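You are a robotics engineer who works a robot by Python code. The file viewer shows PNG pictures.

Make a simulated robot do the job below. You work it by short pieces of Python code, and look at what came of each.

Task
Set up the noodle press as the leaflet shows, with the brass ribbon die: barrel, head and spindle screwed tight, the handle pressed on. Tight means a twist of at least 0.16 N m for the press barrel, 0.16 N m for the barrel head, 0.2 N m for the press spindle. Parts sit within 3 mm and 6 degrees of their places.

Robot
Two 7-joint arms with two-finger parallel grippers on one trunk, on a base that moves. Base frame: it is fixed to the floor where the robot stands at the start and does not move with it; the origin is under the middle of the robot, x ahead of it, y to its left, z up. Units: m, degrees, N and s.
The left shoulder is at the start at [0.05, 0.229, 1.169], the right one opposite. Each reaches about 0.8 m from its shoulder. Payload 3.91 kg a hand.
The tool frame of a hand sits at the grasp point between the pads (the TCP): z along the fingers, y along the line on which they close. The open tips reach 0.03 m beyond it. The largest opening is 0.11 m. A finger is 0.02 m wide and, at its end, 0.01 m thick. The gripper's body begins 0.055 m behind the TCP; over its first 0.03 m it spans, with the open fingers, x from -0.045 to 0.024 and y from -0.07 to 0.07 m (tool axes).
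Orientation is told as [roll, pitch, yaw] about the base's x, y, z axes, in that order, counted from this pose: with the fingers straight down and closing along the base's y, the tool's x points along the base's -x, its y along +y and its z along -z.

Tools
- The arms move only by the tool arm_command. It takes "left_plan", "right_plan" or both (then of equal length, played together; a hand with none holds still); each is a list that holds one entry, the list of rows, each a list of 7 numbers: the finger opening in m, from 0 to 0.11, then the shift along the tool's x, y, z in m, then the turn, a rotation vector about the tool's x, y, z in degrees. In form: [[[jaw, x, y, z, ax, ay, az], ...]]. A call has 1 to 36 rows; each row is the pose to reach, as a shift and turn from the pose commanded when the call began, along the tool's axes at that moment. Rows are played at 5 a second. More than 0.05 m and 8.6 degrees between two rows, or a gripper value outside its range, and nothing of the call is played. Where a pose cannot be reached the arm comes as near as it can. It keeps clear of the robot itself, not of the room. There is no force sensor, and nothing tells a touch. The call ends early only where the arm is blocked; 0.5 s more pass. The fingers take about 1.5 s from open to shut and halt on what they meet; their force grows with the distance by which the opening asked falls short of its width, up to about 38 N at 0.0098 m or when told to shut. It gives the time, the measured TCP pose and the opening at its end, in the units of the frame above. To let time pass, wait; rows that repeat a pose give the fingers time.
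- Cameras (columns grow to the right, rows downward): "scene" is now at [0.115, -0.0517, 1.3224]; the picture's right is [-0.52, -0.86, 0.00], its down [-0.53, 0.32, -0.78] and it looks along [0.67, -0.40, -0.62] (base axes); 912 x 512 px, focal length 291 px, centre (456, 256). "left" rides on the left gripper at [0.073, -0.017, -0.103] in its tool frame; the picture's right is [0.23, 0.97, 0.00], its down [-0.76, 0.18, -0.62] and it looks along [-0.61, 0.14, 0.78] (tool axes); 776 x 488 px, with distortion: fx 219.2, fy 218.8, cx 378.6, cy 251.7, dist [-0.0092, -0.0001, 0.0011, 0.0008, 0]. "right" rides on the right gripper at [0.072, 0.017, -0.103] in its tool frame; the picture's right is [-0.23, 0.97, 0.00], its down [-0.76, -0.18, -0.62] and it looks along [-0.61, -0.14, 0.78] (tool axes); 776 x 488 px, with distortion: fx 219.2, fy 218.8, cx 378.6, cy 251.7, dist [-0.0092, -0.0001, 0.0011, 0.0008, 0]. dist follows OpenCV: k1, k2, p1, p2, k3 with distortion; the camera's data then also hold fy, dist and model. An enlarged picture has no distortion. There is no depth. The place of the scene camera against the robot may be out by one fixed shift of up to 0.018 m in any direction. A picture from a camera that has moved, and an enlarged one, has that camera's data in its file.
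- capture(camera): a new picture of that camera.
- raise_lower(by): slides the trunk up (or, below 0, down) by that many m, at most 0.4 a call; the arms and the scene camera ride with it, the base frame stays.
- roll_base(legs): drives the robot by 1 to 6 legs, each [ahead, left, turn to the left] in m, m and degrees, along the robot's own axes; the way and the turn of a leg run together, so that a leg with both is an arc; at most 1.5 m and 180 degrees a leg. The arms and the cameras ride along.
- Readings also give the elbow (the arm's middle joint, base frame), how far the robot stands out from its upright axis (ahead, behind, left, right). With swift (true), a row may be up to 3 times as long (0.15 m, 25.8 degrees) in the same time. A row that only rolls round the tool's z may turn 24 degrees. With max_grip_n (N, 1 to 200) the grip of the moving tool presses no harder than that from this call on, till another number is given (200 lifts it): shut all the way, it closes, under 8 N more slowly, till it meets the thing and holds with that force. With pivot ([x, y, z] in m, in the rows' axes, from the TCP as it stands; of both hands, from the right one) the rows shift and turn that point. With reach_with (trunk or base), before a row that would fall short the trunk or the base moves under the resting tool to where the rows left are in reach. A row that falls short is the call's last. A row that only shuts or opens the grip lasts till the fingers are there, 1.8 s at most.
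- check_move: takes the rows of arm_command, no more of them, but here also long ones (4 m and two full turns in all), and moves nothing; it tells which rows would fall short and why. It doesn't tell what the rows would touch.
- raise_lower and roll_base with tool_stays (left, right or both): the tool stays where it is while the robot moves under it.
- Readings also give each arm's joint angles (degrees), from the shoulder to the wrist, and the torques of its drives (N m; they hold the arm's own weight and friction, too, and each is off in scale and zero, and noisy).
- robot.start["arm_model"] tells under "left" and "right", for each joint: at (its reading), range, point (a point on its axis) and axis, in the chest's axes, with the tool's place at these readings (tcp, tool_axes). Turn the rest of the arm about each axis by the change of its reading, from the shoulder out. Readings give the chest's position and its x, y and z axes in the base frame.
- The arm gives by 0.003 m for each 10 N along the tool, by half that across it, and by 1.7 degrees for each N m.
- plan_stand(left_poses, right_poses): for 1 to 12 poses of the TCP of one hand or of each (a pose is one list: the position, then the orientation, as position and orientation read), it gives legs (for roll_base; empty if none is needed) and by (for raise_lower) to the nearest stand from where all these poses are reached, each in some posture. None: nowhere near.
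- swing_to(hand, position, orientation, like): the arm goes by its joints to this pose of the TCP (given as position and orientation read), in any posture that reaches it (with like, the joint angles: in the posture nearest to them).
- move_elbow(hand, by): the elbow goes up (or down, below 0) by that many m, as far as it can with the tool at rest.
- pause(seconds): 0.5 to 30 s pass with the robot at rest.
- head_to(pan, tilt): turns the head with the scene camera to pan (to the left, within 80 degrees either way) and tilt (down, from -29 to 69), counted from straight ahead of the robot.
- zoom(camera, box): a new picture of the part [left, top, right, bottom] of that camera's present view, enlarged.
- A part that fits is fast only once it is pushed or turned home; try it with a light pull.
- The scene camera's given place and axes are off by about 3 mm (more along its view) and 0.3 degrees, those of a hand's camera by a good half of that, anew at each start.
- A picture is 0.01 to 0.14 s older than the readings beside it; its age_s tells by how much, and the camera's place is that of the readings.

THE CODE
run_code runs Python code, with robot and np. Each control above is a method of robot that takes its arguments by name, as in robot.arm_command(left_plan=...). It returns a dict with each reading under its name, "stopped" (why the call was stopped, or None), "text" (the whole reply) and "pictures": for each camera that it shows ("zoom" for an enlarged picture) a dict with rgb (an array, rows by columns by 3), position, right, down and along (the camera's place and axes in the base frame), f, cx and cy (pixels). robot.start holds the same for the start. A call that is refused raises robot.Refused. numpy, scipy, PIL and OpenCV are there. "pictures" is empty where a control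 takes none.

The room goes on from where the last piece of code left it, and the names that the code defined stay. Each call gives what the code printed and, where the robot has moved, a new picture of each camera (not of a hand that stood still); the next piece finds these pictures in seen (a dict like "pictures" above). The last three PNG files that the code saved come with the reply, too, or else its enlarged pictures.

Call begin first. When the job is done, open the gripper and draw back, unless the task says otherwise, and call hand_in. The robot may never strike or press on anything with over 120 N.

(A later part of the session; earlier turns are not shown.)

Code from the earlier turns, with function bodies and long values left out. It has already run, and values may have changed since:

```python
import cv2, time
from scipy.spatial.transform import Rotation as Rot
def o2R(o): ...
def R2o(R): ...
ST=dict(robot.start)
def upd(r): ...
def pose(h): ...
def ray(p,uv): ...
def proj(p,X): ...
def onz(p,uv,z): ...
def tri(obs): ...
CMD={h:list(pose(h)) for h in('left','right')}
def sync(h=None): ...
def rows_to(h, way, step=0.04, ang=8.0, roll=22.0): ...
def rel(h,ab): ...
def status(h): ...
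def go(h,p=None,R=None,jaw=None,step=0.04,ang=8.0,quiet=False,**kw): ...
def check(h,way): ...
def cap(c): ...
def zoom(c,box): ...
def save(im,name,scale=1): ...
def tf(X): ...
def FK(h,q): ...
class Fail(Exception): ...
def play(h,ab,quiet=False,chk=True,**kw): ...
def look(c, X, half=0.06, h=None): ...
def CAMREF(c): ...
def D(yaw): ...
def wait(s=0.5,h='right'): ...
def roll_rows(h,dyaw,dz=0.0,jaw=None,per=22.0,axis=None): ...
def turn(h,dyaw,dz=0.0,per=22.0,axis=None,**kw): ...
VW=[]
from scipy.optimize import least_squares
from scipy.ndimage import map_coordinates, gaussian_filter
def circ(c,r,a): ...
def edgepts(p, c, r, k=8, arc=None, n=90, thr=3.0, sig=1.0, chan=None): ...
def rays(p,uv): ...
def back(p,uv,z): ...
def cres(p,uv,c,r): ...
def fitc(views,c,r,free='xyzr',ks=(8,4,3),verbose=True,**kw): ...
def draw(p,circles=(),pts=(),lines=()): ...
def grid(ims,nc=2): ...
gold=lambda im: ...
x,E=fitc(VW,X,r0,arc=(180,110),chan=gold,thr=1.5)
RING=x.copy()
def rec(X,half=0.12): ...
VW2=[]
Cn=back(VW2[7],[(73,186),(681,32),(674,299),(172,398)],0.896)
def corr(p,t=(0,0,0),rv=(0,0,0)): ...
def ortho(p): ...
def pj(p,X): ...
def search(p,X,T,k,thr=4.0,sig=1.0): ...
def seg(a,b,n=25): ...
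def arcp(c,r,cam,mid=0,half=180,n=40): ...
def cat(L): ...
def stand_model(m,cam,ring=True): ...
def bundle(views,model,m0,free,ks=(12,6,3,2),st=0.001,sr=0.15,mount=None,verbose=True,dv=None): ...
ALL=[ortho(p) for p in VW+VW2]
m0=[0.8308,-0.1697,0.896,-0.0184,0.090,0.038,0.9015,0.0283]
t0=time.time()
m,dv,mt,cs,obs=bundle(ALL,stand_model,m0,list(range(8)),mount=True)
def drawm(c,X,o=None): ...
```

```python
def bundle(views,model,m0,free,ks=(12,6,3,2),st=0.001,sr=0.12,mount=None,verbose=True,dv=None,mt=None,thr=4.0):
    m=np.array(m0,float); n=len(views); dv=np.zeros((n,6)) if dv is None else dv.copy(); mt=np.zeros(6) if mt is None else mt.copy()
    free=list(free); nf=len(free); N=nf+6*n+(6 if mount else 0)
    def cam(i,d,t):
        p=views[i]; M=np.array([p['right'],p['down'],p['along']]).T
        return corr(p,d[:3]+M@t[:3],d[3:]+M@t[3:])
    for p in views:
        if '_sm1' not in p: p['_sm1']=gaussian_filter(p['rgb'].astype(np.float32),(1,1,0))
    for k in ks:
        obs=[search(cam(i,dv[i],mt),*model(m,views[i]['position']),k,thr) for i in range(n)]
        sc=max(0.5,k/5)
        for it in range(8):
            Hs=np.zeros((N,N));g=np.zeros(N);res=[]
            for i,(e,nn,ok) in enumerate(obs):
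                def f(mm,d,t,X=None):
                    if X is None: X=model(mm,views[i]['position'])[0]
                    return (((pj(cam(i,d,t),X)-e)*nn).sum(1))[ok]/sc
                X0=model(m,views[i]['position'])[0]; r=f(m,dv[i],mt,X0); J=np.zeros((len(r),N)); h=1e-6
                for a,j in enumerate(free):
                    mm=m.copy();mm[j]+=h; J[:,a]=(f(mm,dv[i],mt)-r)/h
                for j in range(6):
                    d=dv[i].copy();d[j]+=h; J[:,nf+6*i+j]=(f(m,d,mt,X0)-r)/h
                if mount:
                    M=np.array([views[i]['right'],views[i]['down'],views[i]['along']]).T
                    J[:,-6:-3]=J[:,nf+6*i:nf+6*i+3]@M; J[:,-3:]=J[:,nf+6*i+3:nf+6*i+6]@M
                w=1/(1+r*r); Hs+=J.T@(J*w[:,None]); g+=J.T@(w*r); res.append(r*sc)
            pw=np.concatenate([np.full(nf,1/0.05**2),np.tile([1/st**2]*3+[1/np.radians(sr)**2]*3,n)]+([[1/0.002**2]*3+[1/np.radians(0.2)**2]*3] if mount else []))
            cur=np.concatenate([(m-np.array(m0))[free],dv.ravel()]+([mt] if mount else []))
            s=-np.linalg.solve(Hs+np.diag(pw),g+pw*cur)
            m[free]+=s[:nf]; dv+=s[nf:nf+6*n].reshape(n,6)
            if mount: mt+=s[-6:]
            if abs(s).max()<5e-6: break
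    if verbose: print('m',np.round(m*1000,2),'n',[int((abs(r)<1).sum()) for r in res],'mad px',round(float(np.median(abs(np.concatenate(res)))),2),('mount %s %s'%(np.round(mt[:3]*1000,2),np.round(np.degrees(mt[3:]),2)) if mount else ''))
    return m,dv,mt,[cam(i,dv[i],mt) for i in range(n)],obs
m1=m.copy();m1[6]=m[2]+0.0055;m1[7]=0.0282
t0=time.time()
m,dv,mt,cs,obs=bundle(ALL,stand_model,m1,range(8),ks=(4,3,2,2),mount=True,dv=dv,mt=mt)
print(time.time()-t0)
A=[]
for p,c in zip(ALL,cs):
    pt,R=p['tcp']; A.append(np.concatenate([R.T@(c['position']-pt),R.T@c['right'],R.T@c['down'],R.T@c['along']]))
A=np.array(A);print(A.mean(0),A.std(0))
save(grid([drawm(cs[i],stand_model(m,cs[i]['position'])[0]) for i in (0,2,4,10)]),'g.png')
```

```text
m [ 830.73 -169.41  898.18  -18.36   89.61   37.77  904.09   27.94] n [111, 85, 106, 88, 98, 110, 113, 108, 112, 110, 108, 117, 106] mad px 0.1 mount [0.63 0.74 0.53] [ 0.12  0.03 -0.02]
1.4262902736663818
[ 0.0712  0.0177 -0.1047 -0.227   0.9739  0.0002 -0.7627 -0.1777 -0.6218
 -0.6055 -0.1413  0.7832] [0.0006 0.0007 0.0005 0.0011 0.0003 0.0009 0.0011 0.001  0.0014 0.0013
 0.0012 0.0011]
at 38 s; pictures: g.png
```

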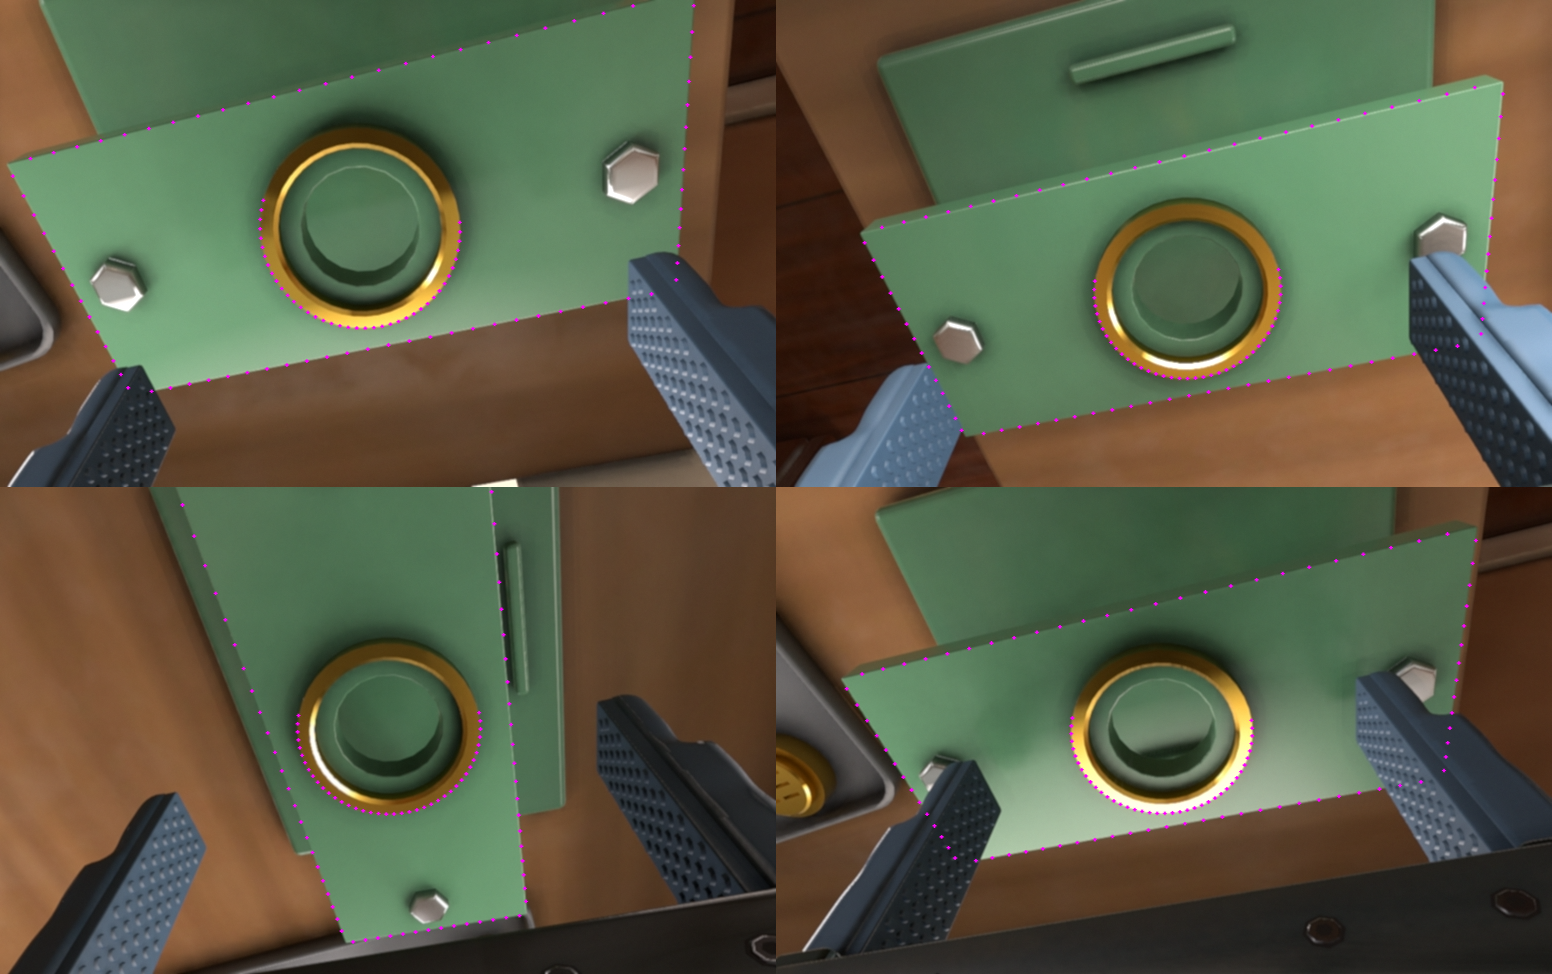

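```python
SM=m.copy(); MT=mt.copy(); CS=cs
CP=A.mean(0)[:3]; u_,_,v_=np.linalg.svd(A.mean(0)[3:].reshape(3,3).T); CR=u_@v_
AX=SM[:2].copy(); ZP=SM[2]; SYAW=SM[3]*1000
SU=np.array([np.cos(np.radians(SYAW)),np.sin(np.radians(SYAW)),0]);SV=np.array([-SU[1],SU[0],0])
def sf(X): X=np.atleast_2d(X)-[*AX,0]; return np.round(np.stack([X@SU,X@SV,X[:,2]],1)*1000,1)
def setcam(z,p,R):
    q=dict(z); q['position']=p+R@CP; q['right'],q['down'],q['along']=(R@CR).T; return q
def toolof(c):
    R=np.array([c['right'],c['down'],c['along']]).T@CR.T; return c['position']-R@CP,R
def best(z,usecmd=True):
    z=ortho(z); M=np.array([z['right'],z['down'],z['along']]).T
    L=[toolof(corr(z,M@MT[:3],M@MT[3:])),z['tcp']]
    if usecmd and 'cmd' in z: L.append(z['cmd'])
    return setcam(z,np.mean([l[0] for l in L],0),Rot.from_matrix([l[1] for l in L]).mean().as_matrix())
x,E=fitc([cs[i] for i in (0,1,2,3,11)],[*AX,0.9035],0.0225,free='zr',ks=(4,3,2),arc=(0,80))
x,E=fitc([cs[i] for i in (0,1,2,3,11)],[*AX,ZP],0.0225,free='r',ks=(4,3,2),arc=(180,60))
x,E=fitc([cs[i] for i in (0,1,2,3,11)],[*AX,ZP],0.0165,free='zr',ks=(4,3,2))
print('base corners',sf(tri([(cs[2],(104,62)),(cs[3],(308,397))])[0]),sf(tri([(cs[2],(104,62)),(cs[1],(540,0))])[0]))
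for a,b in [((297,73),(495,90)),((458,35),(510,238))]: 
    X,e=tri([(cs[2],a),(cs[1],b)]);print('bar',sf(X),e)
go('right',[0.83,-0.1685,1.0],quiet=True)
TV=[]
die0=np.array([0.785,-0.374,0.82])
go('right',[0.785,-0.374,1.0],quiet=True)
go('right',[0.785,-0.374,0.95])
TV.append(best(rec([0.74,-0.42,0.82],0.15)));save(TV[-1],'a.png')
```

```text
fit [ 830.73 -169.41  903.06   22.89] mad 0.088 n [90, 79, 67, 90, 90]
fit [ 830.73 -169.41  898.18   23.06] mad 0.049 n [16, 89, 90, 80, 3]
fit [ 830.73 -169.41  898.28   16.78] mad 0.126 n [86, 81, 77, 84, 90]
base corners [[ 73.   96.4 814.7]] [[ 67.7  60.6 895.5]]
bar [[ 55.1  27.8 823.3]] [0.0004932941310932118, 0.0004932941310932349]
bar [[ 54.4 -29.2 818.3]] [0.0005992302783441527, 0.000599230278344036]
right t 41.6 pos [ 0.785  -0.3762  0.9498] ori [-0.1, -0.1, -17.9] w 0.1099 err mm [ 0.  -2.2 -0.2] deg [-0.1 -0.1 -0.2] 
   q [73.4, 66.9, -71.2, 74.2, -97.2, 91.5, -148.6] tau [11.43, 3.47, 5.16, 1.34, 0.04, 0.08, 0.06]
at 42 s; pictures: scene, right, a.png
```

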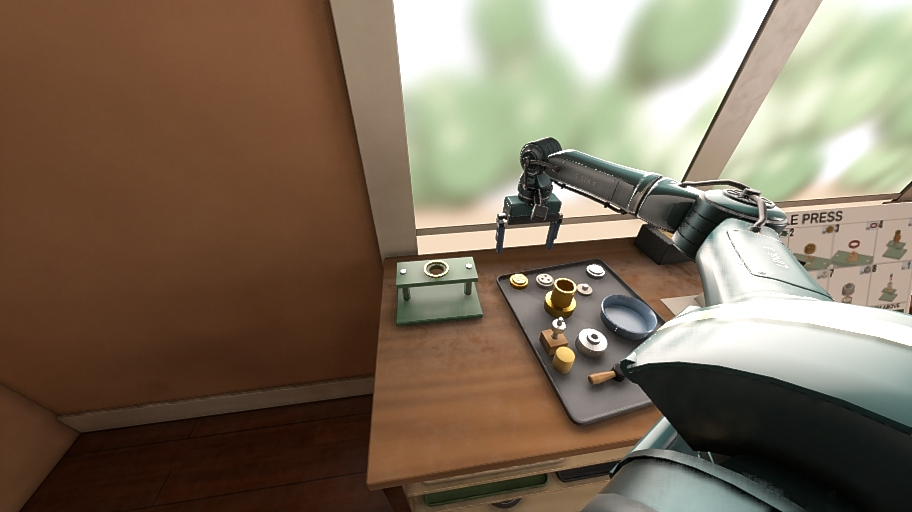

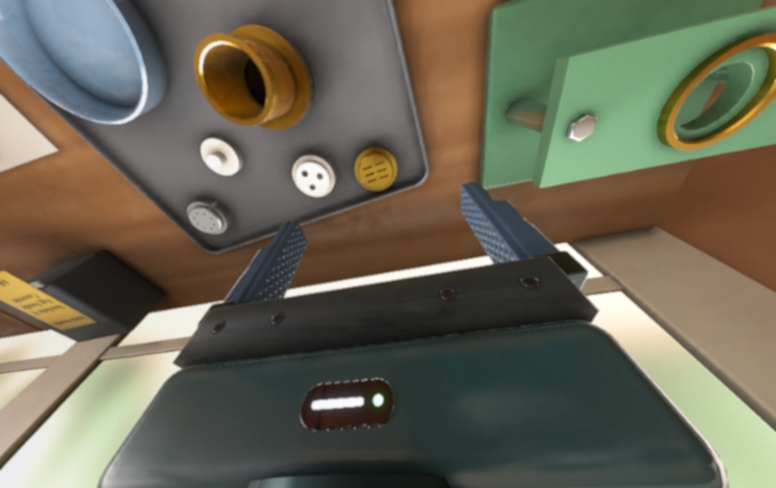

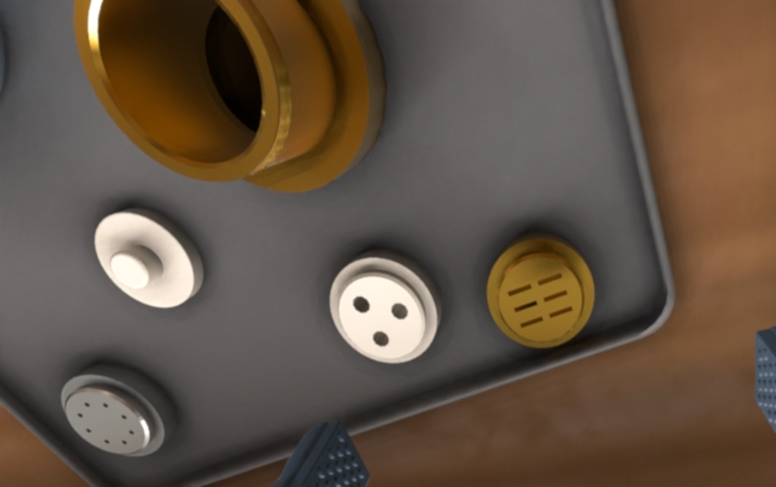

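```python
DV=[best(rec(die0,0.06))]
for i in range(3):
    turn('right',-90,quiet=True)
    DV.append(best(rec(die0,0.06))); TV.append(best(rec([0.72,-0.42,0.84],0.17)))
save(grid([d['rgb'] for d in DV]),'g.png'); save(grid([d['rgb'] for d in TV]),'h.png')
```

```text
at 46 s; pictures: scene, right, g.png, h.png
```

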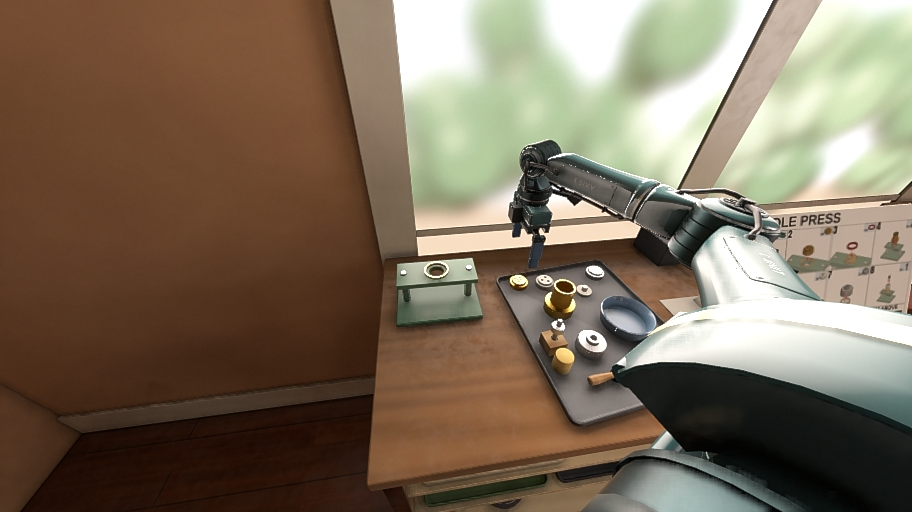

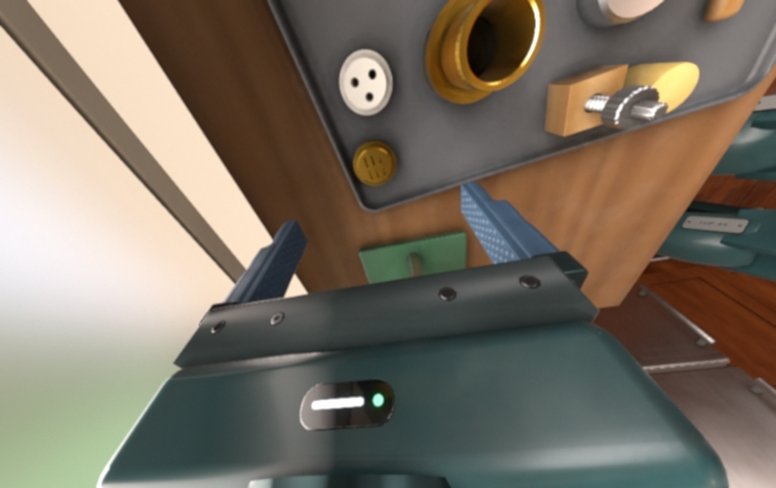

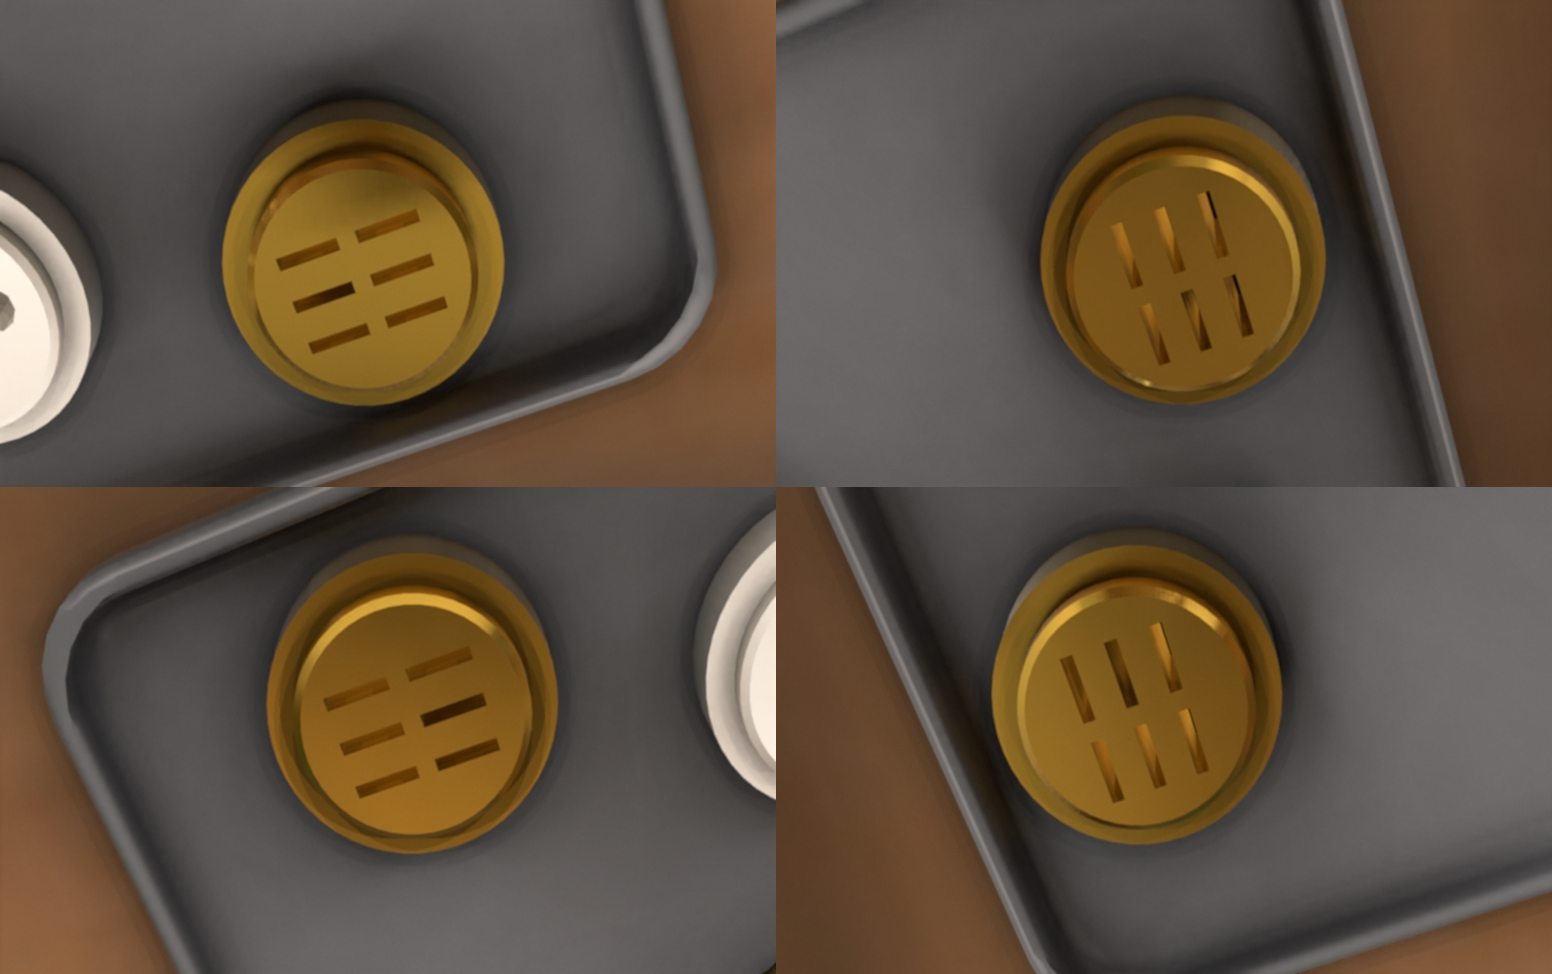

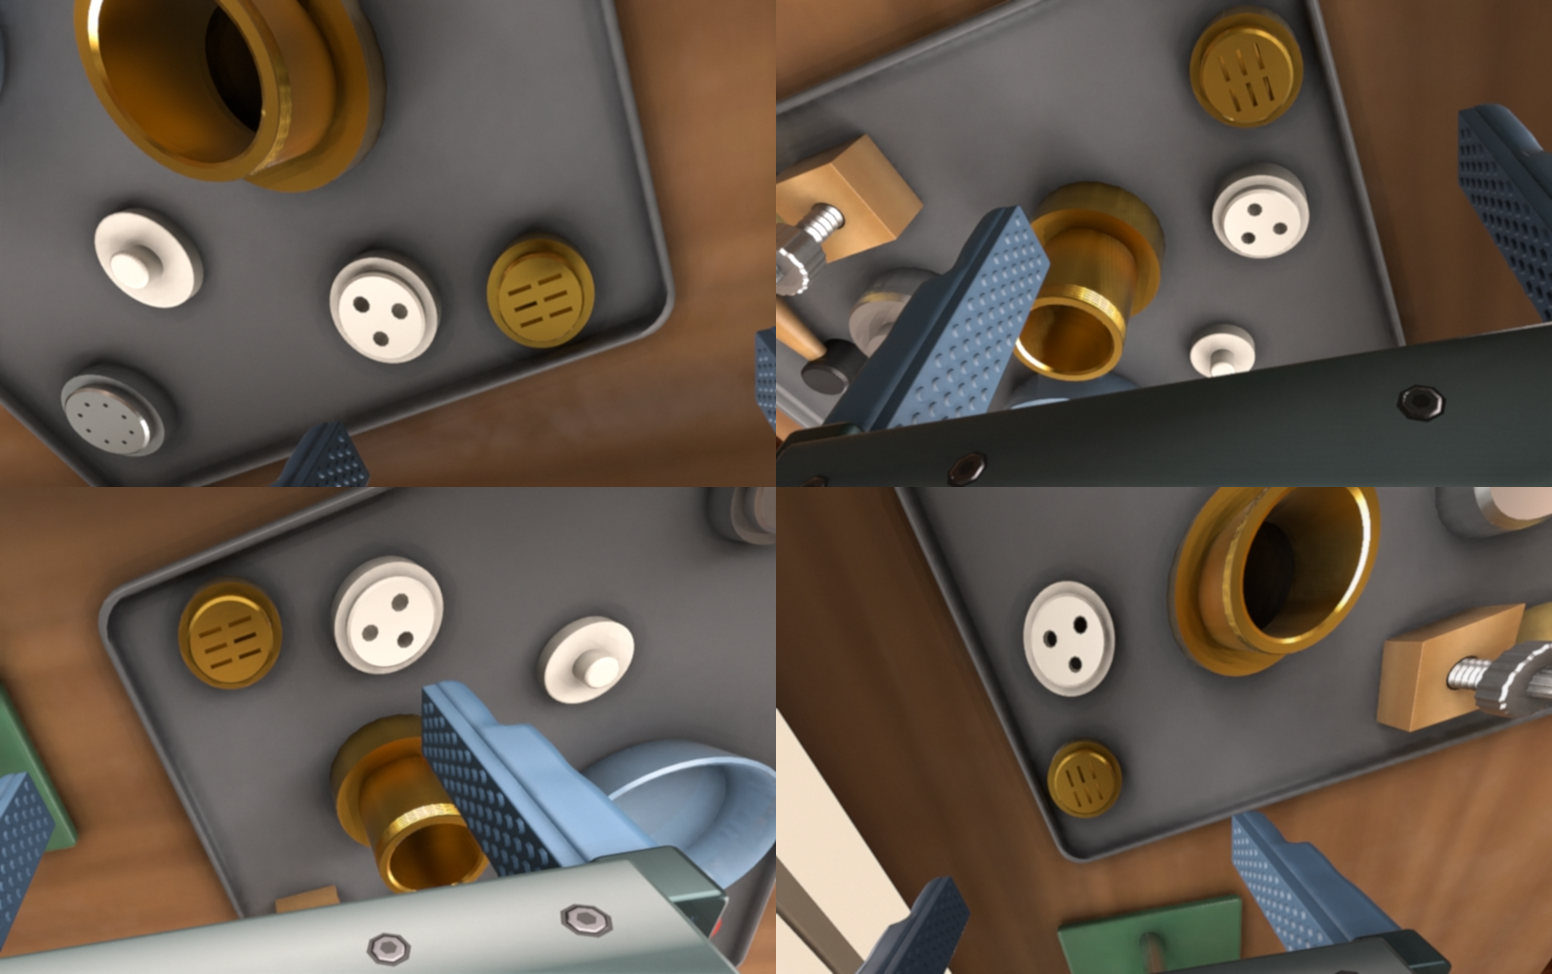

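```python
def lathe(specs):
    # m=[x,y,z0,r0,z1,r1,...]; specs: list of (mid,half)
    def model(m,cam):
        return cat([arcp([m[0],m[1],m[2+2*i]],m[3+2*i],cam,s[0],s[1],36) for i,s in enumerate(specs)])
    return model
X,e=tri([(DV[0],(363,280)),(DV[1],(1182-776,279)),(DV[2],(412,722-488)),(DV[3],(1134-776,713-488))]);print('top',X,e)
X2,e=tri([(DV[0],(363,262)),(DV[1],(1183-776,260)),(DV[2],(412,703-488)),(DV[3],(1137-776,695-488))]);print('shoulder',X2,e)
rr=np.linalg.norm(onz(DV[0],(503,262),X2[2])-X2);print(rr)
mod=lathe([(0,175)])
md,dv,_,dcs,_=bundle(DV,mod,[*X2,rr],range(4),ks=(6,3,2),st=0.0005,sr=0.08)
def radial(c,uv,ax,z=None,r=None):
    # point on pixel ray at height z -> radius ; or at radius r -> heights
    o,d=ray(c,uv)
    if z is not None: P_=o+d*(z-o[2])/d[2]; return round(np.hypot(*(P_[:2]-ax[:2]))*1000,2)
    a=d[:2]@d[:2];b=2*d[:2]@(o[:2]-ax[:2]);cc=(o[:2]-ax[:2])@(o[:2]-ax[:2])-r*r
    return np.round([(o[2]+d[2]*t)*1000 for t in np.sort(np.roots([a,b,cc]).real)],2)
print('bottom z',radial(dcs[0],(360,99),md,r=md[3]),radial(dcs[1],(1183-776,97),md,r=md[3]),radial(dcs[2],(412,535-488),md,r=md[3]),radial(dcs[3],(1135-776,527-488),md,r=md[3]))
X,e=tri([(dcs[0],(363,280)),(dcs[1],(1182-776,279)),(dcs[2],(412,722-488)),(dcs[3],(1134-776,713-488))]);print('top',X,e)
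print('top r',radial(dcs[1],(1293-776,275),md,z=X[2]),radial(dcs[1],(1301-776,272),md,z=X[2]-.001))
print('slot dir',sf(back(dcs[0],[(293,307),(432,260)],X[2])))
DIE=md.copy()
for n,uv in [('trayback',[(330,478),(620,375)]),('trayleft',[(668,10),(710,240)])]:
    print(n,sf(back(dcs[0],uv,0.815)))
print('die',sf(DIE[:3]))
print('white die',sf(tri([(TV[0],(381,317)),(TV[1],(1261-776,225)),(TV[2],(391,625-488))])[0]))
```

```text
top [ 0.7861 -0.3788  0.8259] [0.0004483184046082863, 0.0003077110444650603, 5.84753967291682e-05, 0.0002727610010218751]
shoulder [ 0.7861 -0.3788  0.8169] [0.0004009338182378296, 0.00046044967750496146, 9.993972598732953e-05, 0.0005550017196930997]
0.022957102439351444
m [ 786.31 -378.84  820.67   22.49] n [19, 18, 5, 18] mad px 0.12 
bottom z [808.75 604.98] [811.15 609.46] [811.64 580.12] [809.41 581.49]
top [ 0.7862 -0.3788  0.8259] [0.0001887828736133494, 0.00010649236750866157, 0.00016625495142241157, 0.0003453651750466973]
top r 17.01 18.31
slot dir [[  25.3 -224.4  825.9]
 [  23.  -201.5  825.9]]
trayback [[  60.  -227.3  815. ]
 [  52.3 -174.3  815. ]]
trayleft [[  -1.4 -160.9  815. ]
 [  33.1 -157.5  815. ]]
die [[  23.8 -212.8  820.7]]
white die [[  16.2 -279.4  826.3]]
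at 46 s; pictures: none, as the robot has not moved
```

```python
go('right',[0.785,-0.374,1.0],quiet=True)
turn('right',180,quiet=True)
TV2=[]
go('right',[0.62,-0.42,1.0],D(-107.7),quiet=True)
tc=[0.57,-0.42,0.83]
TV2.append(best(rec(tc,0.2)))
turn('right',-90,quiet=True);TV2.append(best(rec(tc,0.2)))
turn('right',90,quiet=True)
go('right',[0.62,-0.42,1.0],D(-17.7));TV2.append(best(rec(tc,0.2)))
save(grid([d['rgb'] for d in TV2]),'h.png')
```

```text
right t 56.7 pos [ 0.6184 -0.419   0.9999] ori [0.2, -0.1, -17.5] w 0.1099 err mm [-1.6  1.  -0.1] deg [ 0.2 -0.2  0.2] 
   q [62.6, 101.4, -61.8, 107.4, -84.6, 89.4, -147.9] tau [3.69, 5.92, 5.74, 0.1, 0.03, 0.04, 0.03]
at 57 s; pictures: scene, right, h.png
```

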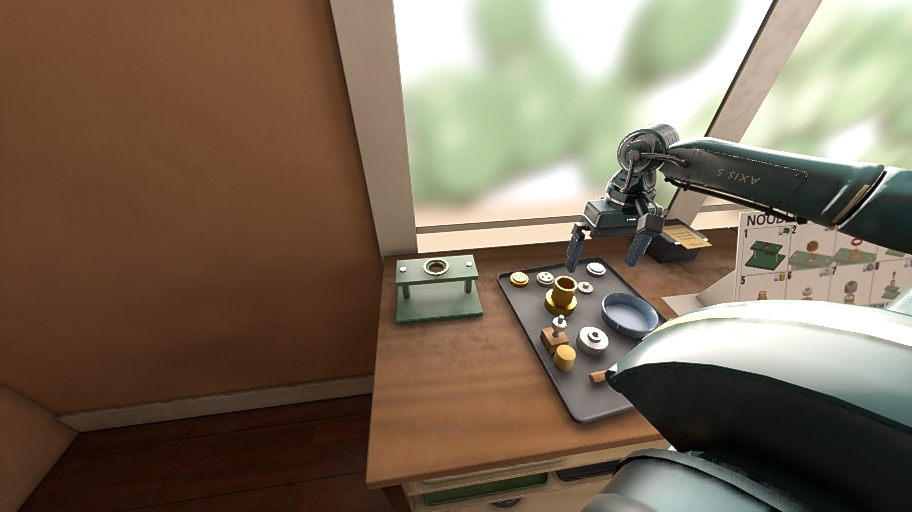

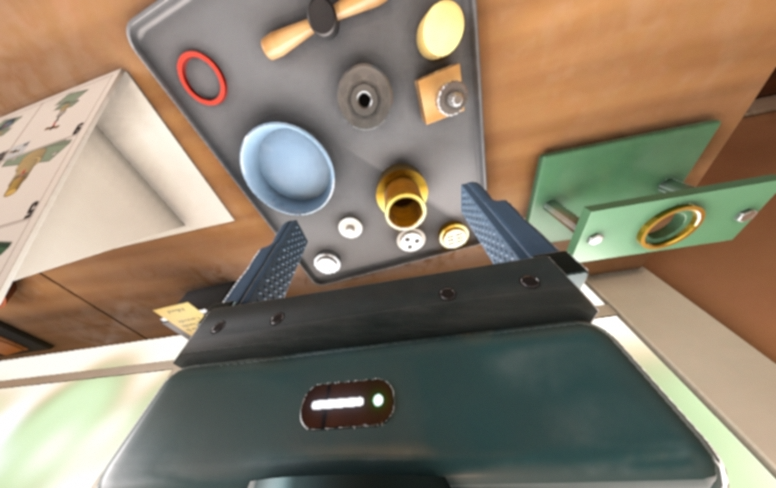

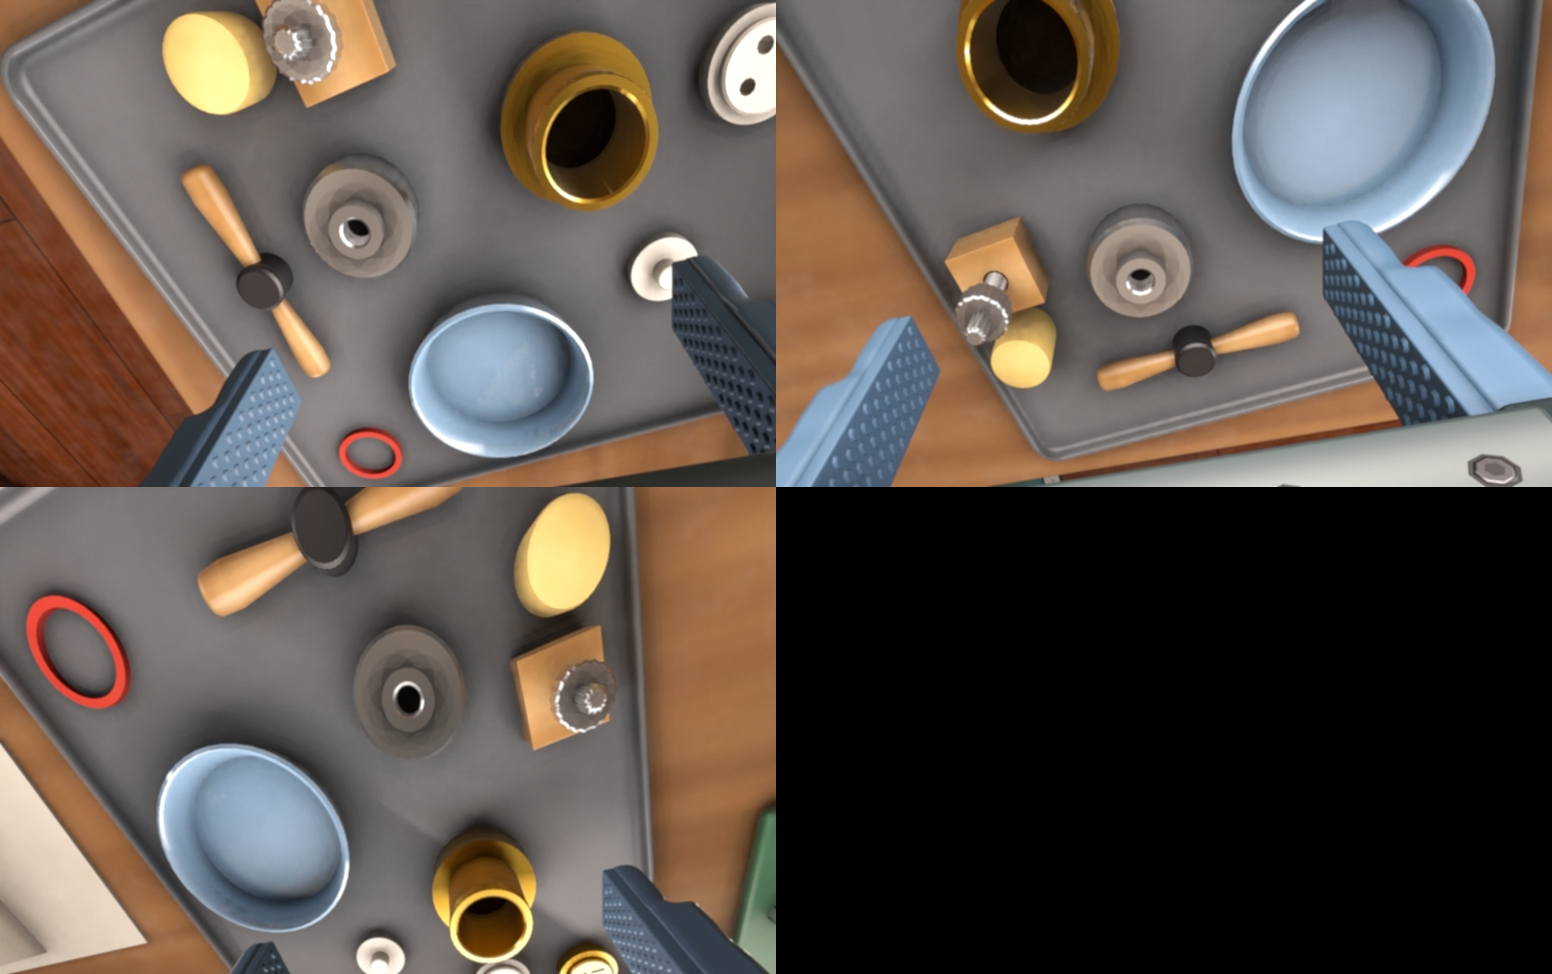

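```python
a,b,c=TV2
PT={}
for n,o in dict(barreltop=[(a,(596,144)),(b,(1028-776,57)),(c,(492,926-488))],
 headtop=[(a,(354,232)),(b,(1141-776,284)),(c,(408,699-488))],
 spintop=[(a,(288,42)),(b,(977-776,332)),(c,(596,699-488))],
 doughtop=[(a,(209,66)),(b,(1020-776,362)),(c,(568,547-488))],
 hubtop=[(a,(261,287)),(b,(1195-776,357)),(c,(322,524-488))],
 gasket=[(a,(370,454)),(c,(77,650-488))],
 bowl=[(a,(501,379)),(c,(254,840-488))],
 piston=[(TV[0],(128,270)),(TV[2],(600,671-488))],
 hend1=[(a,(316,372)),(b,(1295-776,322)),(c,(207,594-488))],
 hend2=[(a,(194,174)),(b,(1102-776,378))]).items():
    X,e=tri(o);PT[n]=X;print(n,X,np.round(np.array(e)*1000,1),sf(X))
go('right',[0.45,-0.42,1.08],D(-30),quiet=True)
go('right',[0.33,-0.50,1.06],o2R([0,0,-55]))
```

```text
barreltop [ 0.6767 -0.4173  0.8772] [1.1 1.8 1.4] [[ -68.2 -283.7  877.2]]
headtop [ 0.5629 -0.402   0.8432] [1.  0.9 0.5] [[-180.9 -305.1  843.2]]
spintop [ 0.6002 -0.3336  0.8873] [0.3 1.  1.2] [[-167.  -228.5  887.3]]
doughtop [ 0.5538 -0.3169  0.8414] [1.6 0.3 1.3] [[-216.4 -227.2  841.4]]
hubtop [ 0.4917 -0.4022  0.8223] [1.1 0.1 1. ] [[-248.5 -327.7  822.3]]
gasket [ 0.4567 -0.5444  0.8054] [0.9 0.9] [[-236.9 -473.7  805.4]]
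bowl [ 0.5757 -0.5325  0.8117] [0.4 0.4] [[-127.7 -424.9  811.7]]
piston [ 0.6922 -0.512   0.8262] [0.4 0.4] [[ -23.5 -368.8  826.2]]
hend1 [ 0.4796 -0.4638  0.8179] [1.2 0.9 0.4] [[-240.5 -390.   817.9]]
hend2 [ 0.5053 -0.3427  0.8196] [0.4 0.4] [[-254.3 -266.9  819.6]]
Traceback (most recent call last):
  File "code24", line 15, in <module>
    go('right',[0.33,-0.50,1.06],o2R([0,0,-55]))
    ~~^^^^^^^^^^^^^^^^^^^^^^^^^^^^^^^^^^^^^^^^^^
  File "code3", line 37, in go
    return play(h,rows_to(h,[(p,R,jaw)],step,ang),quiet,**kw)
  File "code12", line 9, in play
    if 'every row is in reach' not in c['text']: raise Fail('CHECK '+c['text'])
                                                 ^^^^^^^^^^^^^^^^^^^^^^^^^^^^^^
Fail: CHECK right hand would fall short: row 4 (row 4: joint 2, 6 at its end (1 is at the shoulder); short by 0.025 m and 4.0 degrees; another posture of the arm reaches the last pose; with reach_with the robot looks for a place from which the rows are in reach)
at 58 s; pictures: scene, right
```

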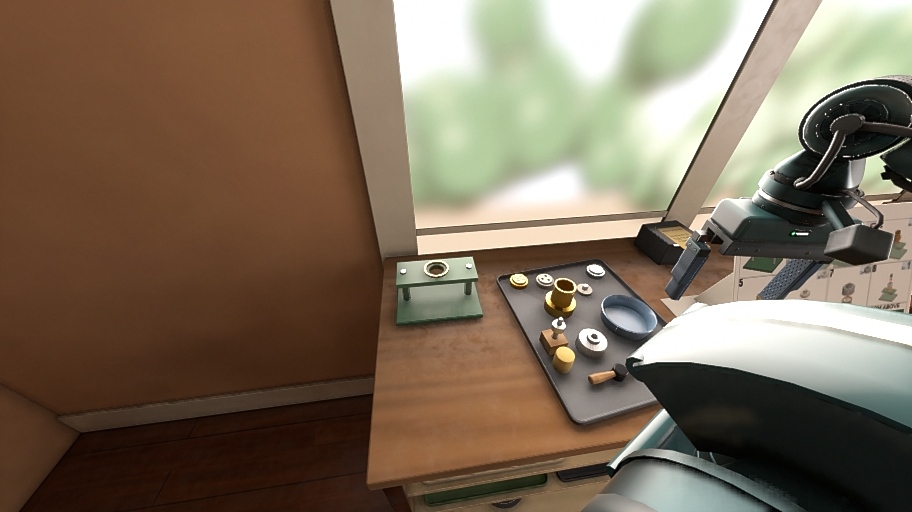

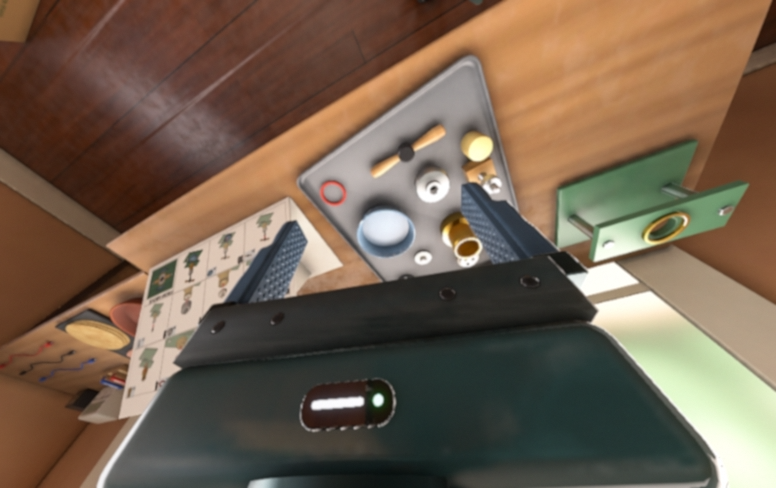

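```python
go('right',[0.35,-0.55,1.12],o2R([0,-35,-50]))
p=cap('right')
Lc=np.array([0.385,-0.82,0.93])
z=look('right',Lc,0.24)
save(z['rgb'][::-1,::-1],'a.png',1.5)
```

```text
right t 59.8 pos [ 0.3493 -0.5491  1.1214] ori [0.1, -35.0, -50.2] w 0.1099 err mm [-0.7  0.9  1.4] deg [ 0.1 -0.1 -0.1] 
   q [126.4, 147.1, -61.6, 124.4, -108.5, 112.9, -165.4] tau [-5.77, -5.4, 2.91, 1.39, -0.22, -0.57, 0.12]
at 60 s; pictures: scene, right, a.png
```

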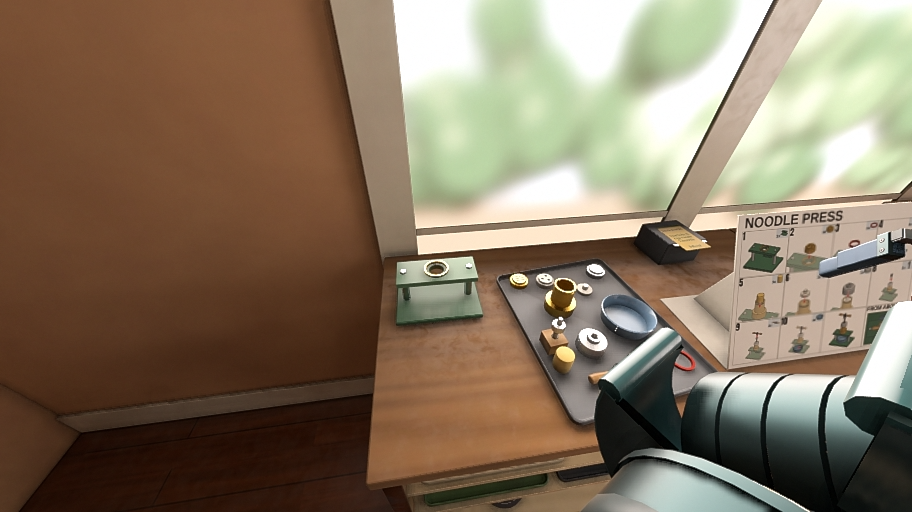

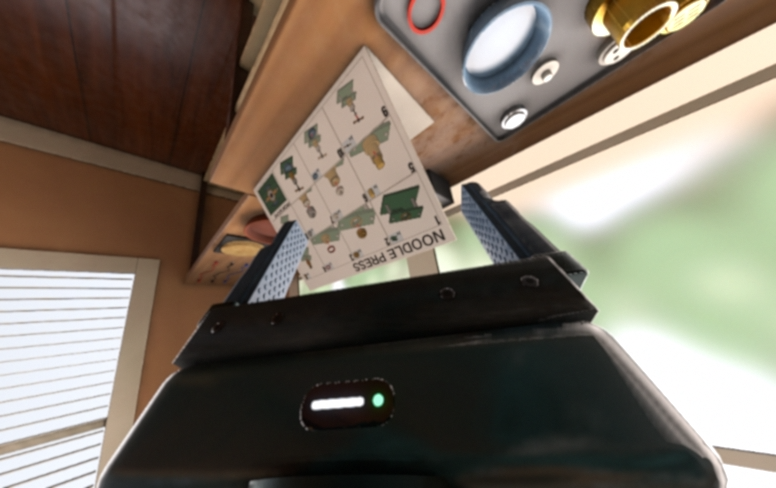

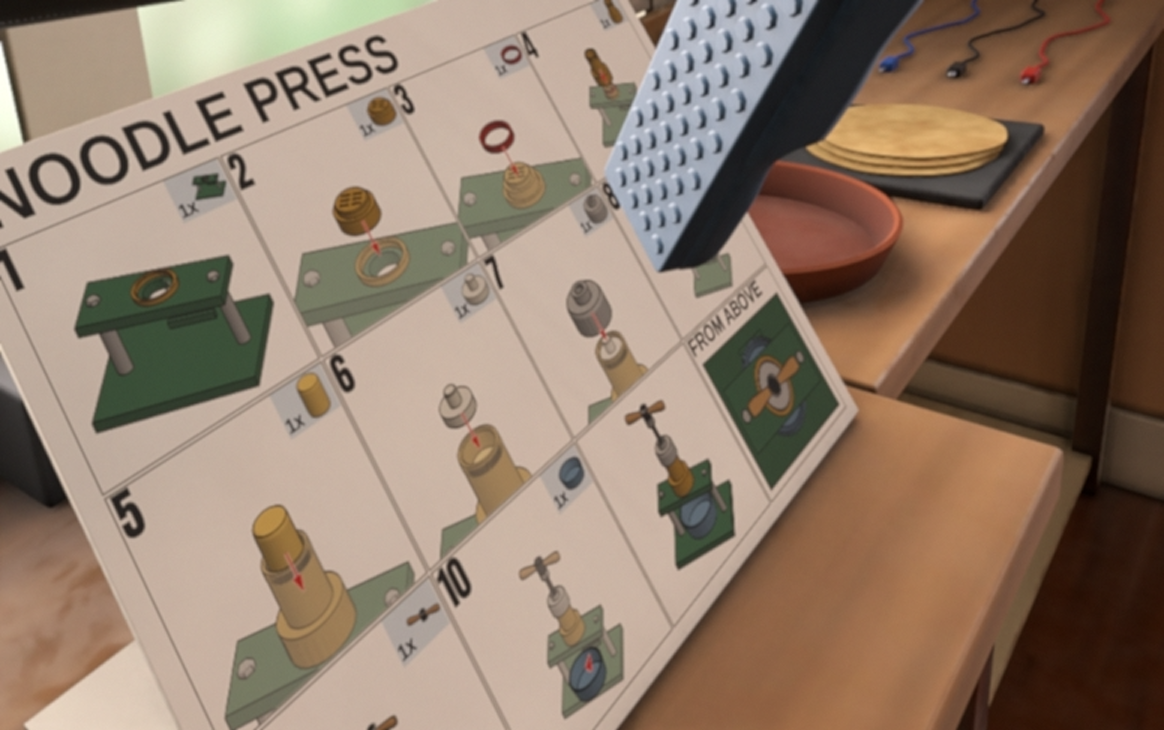

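```python
z1=zoom('right',[250,150,330,225]); z2=zoom('right',[305,200,395,260]); z3=zoom('right',[300,70,400,175])
z4=look('scene',[0.59,-0.335,0.85],0.09)
z5=look('scene',[0.677,-0.417,0.84],0.09)
save(grid([z1['rgb'][::-1,::-1],z2['rgb'][::-1,::-1],z3['rgb'][::-1,::-1]]),'a.png'); save(grid([z4['rgb'],z5['rgb']],1),'b.png')
go('right',[0.45,-0.42,1.08],D(-30),quiet=True)
go('right',[0.62,-0.40,1.03],D(-17.7))
```

```text
right t 63.0 pos [ 0.6195 -0.398   1.032 ] ori [-0.2, 0.3, -18.0] w 0.1099 err mm [-0.5  2.   2. ] deg [-0.1  0.3 -0.3] 
   q [72.4, 98.9, -64.7, 109.7, -84.8, 96.7, -143.1] tau [4.07, 3.53, 5.43, 0.1, 0.13, 0.01, 0.02]
at 63 s; pictures: scene, right, a.png, b.png
```

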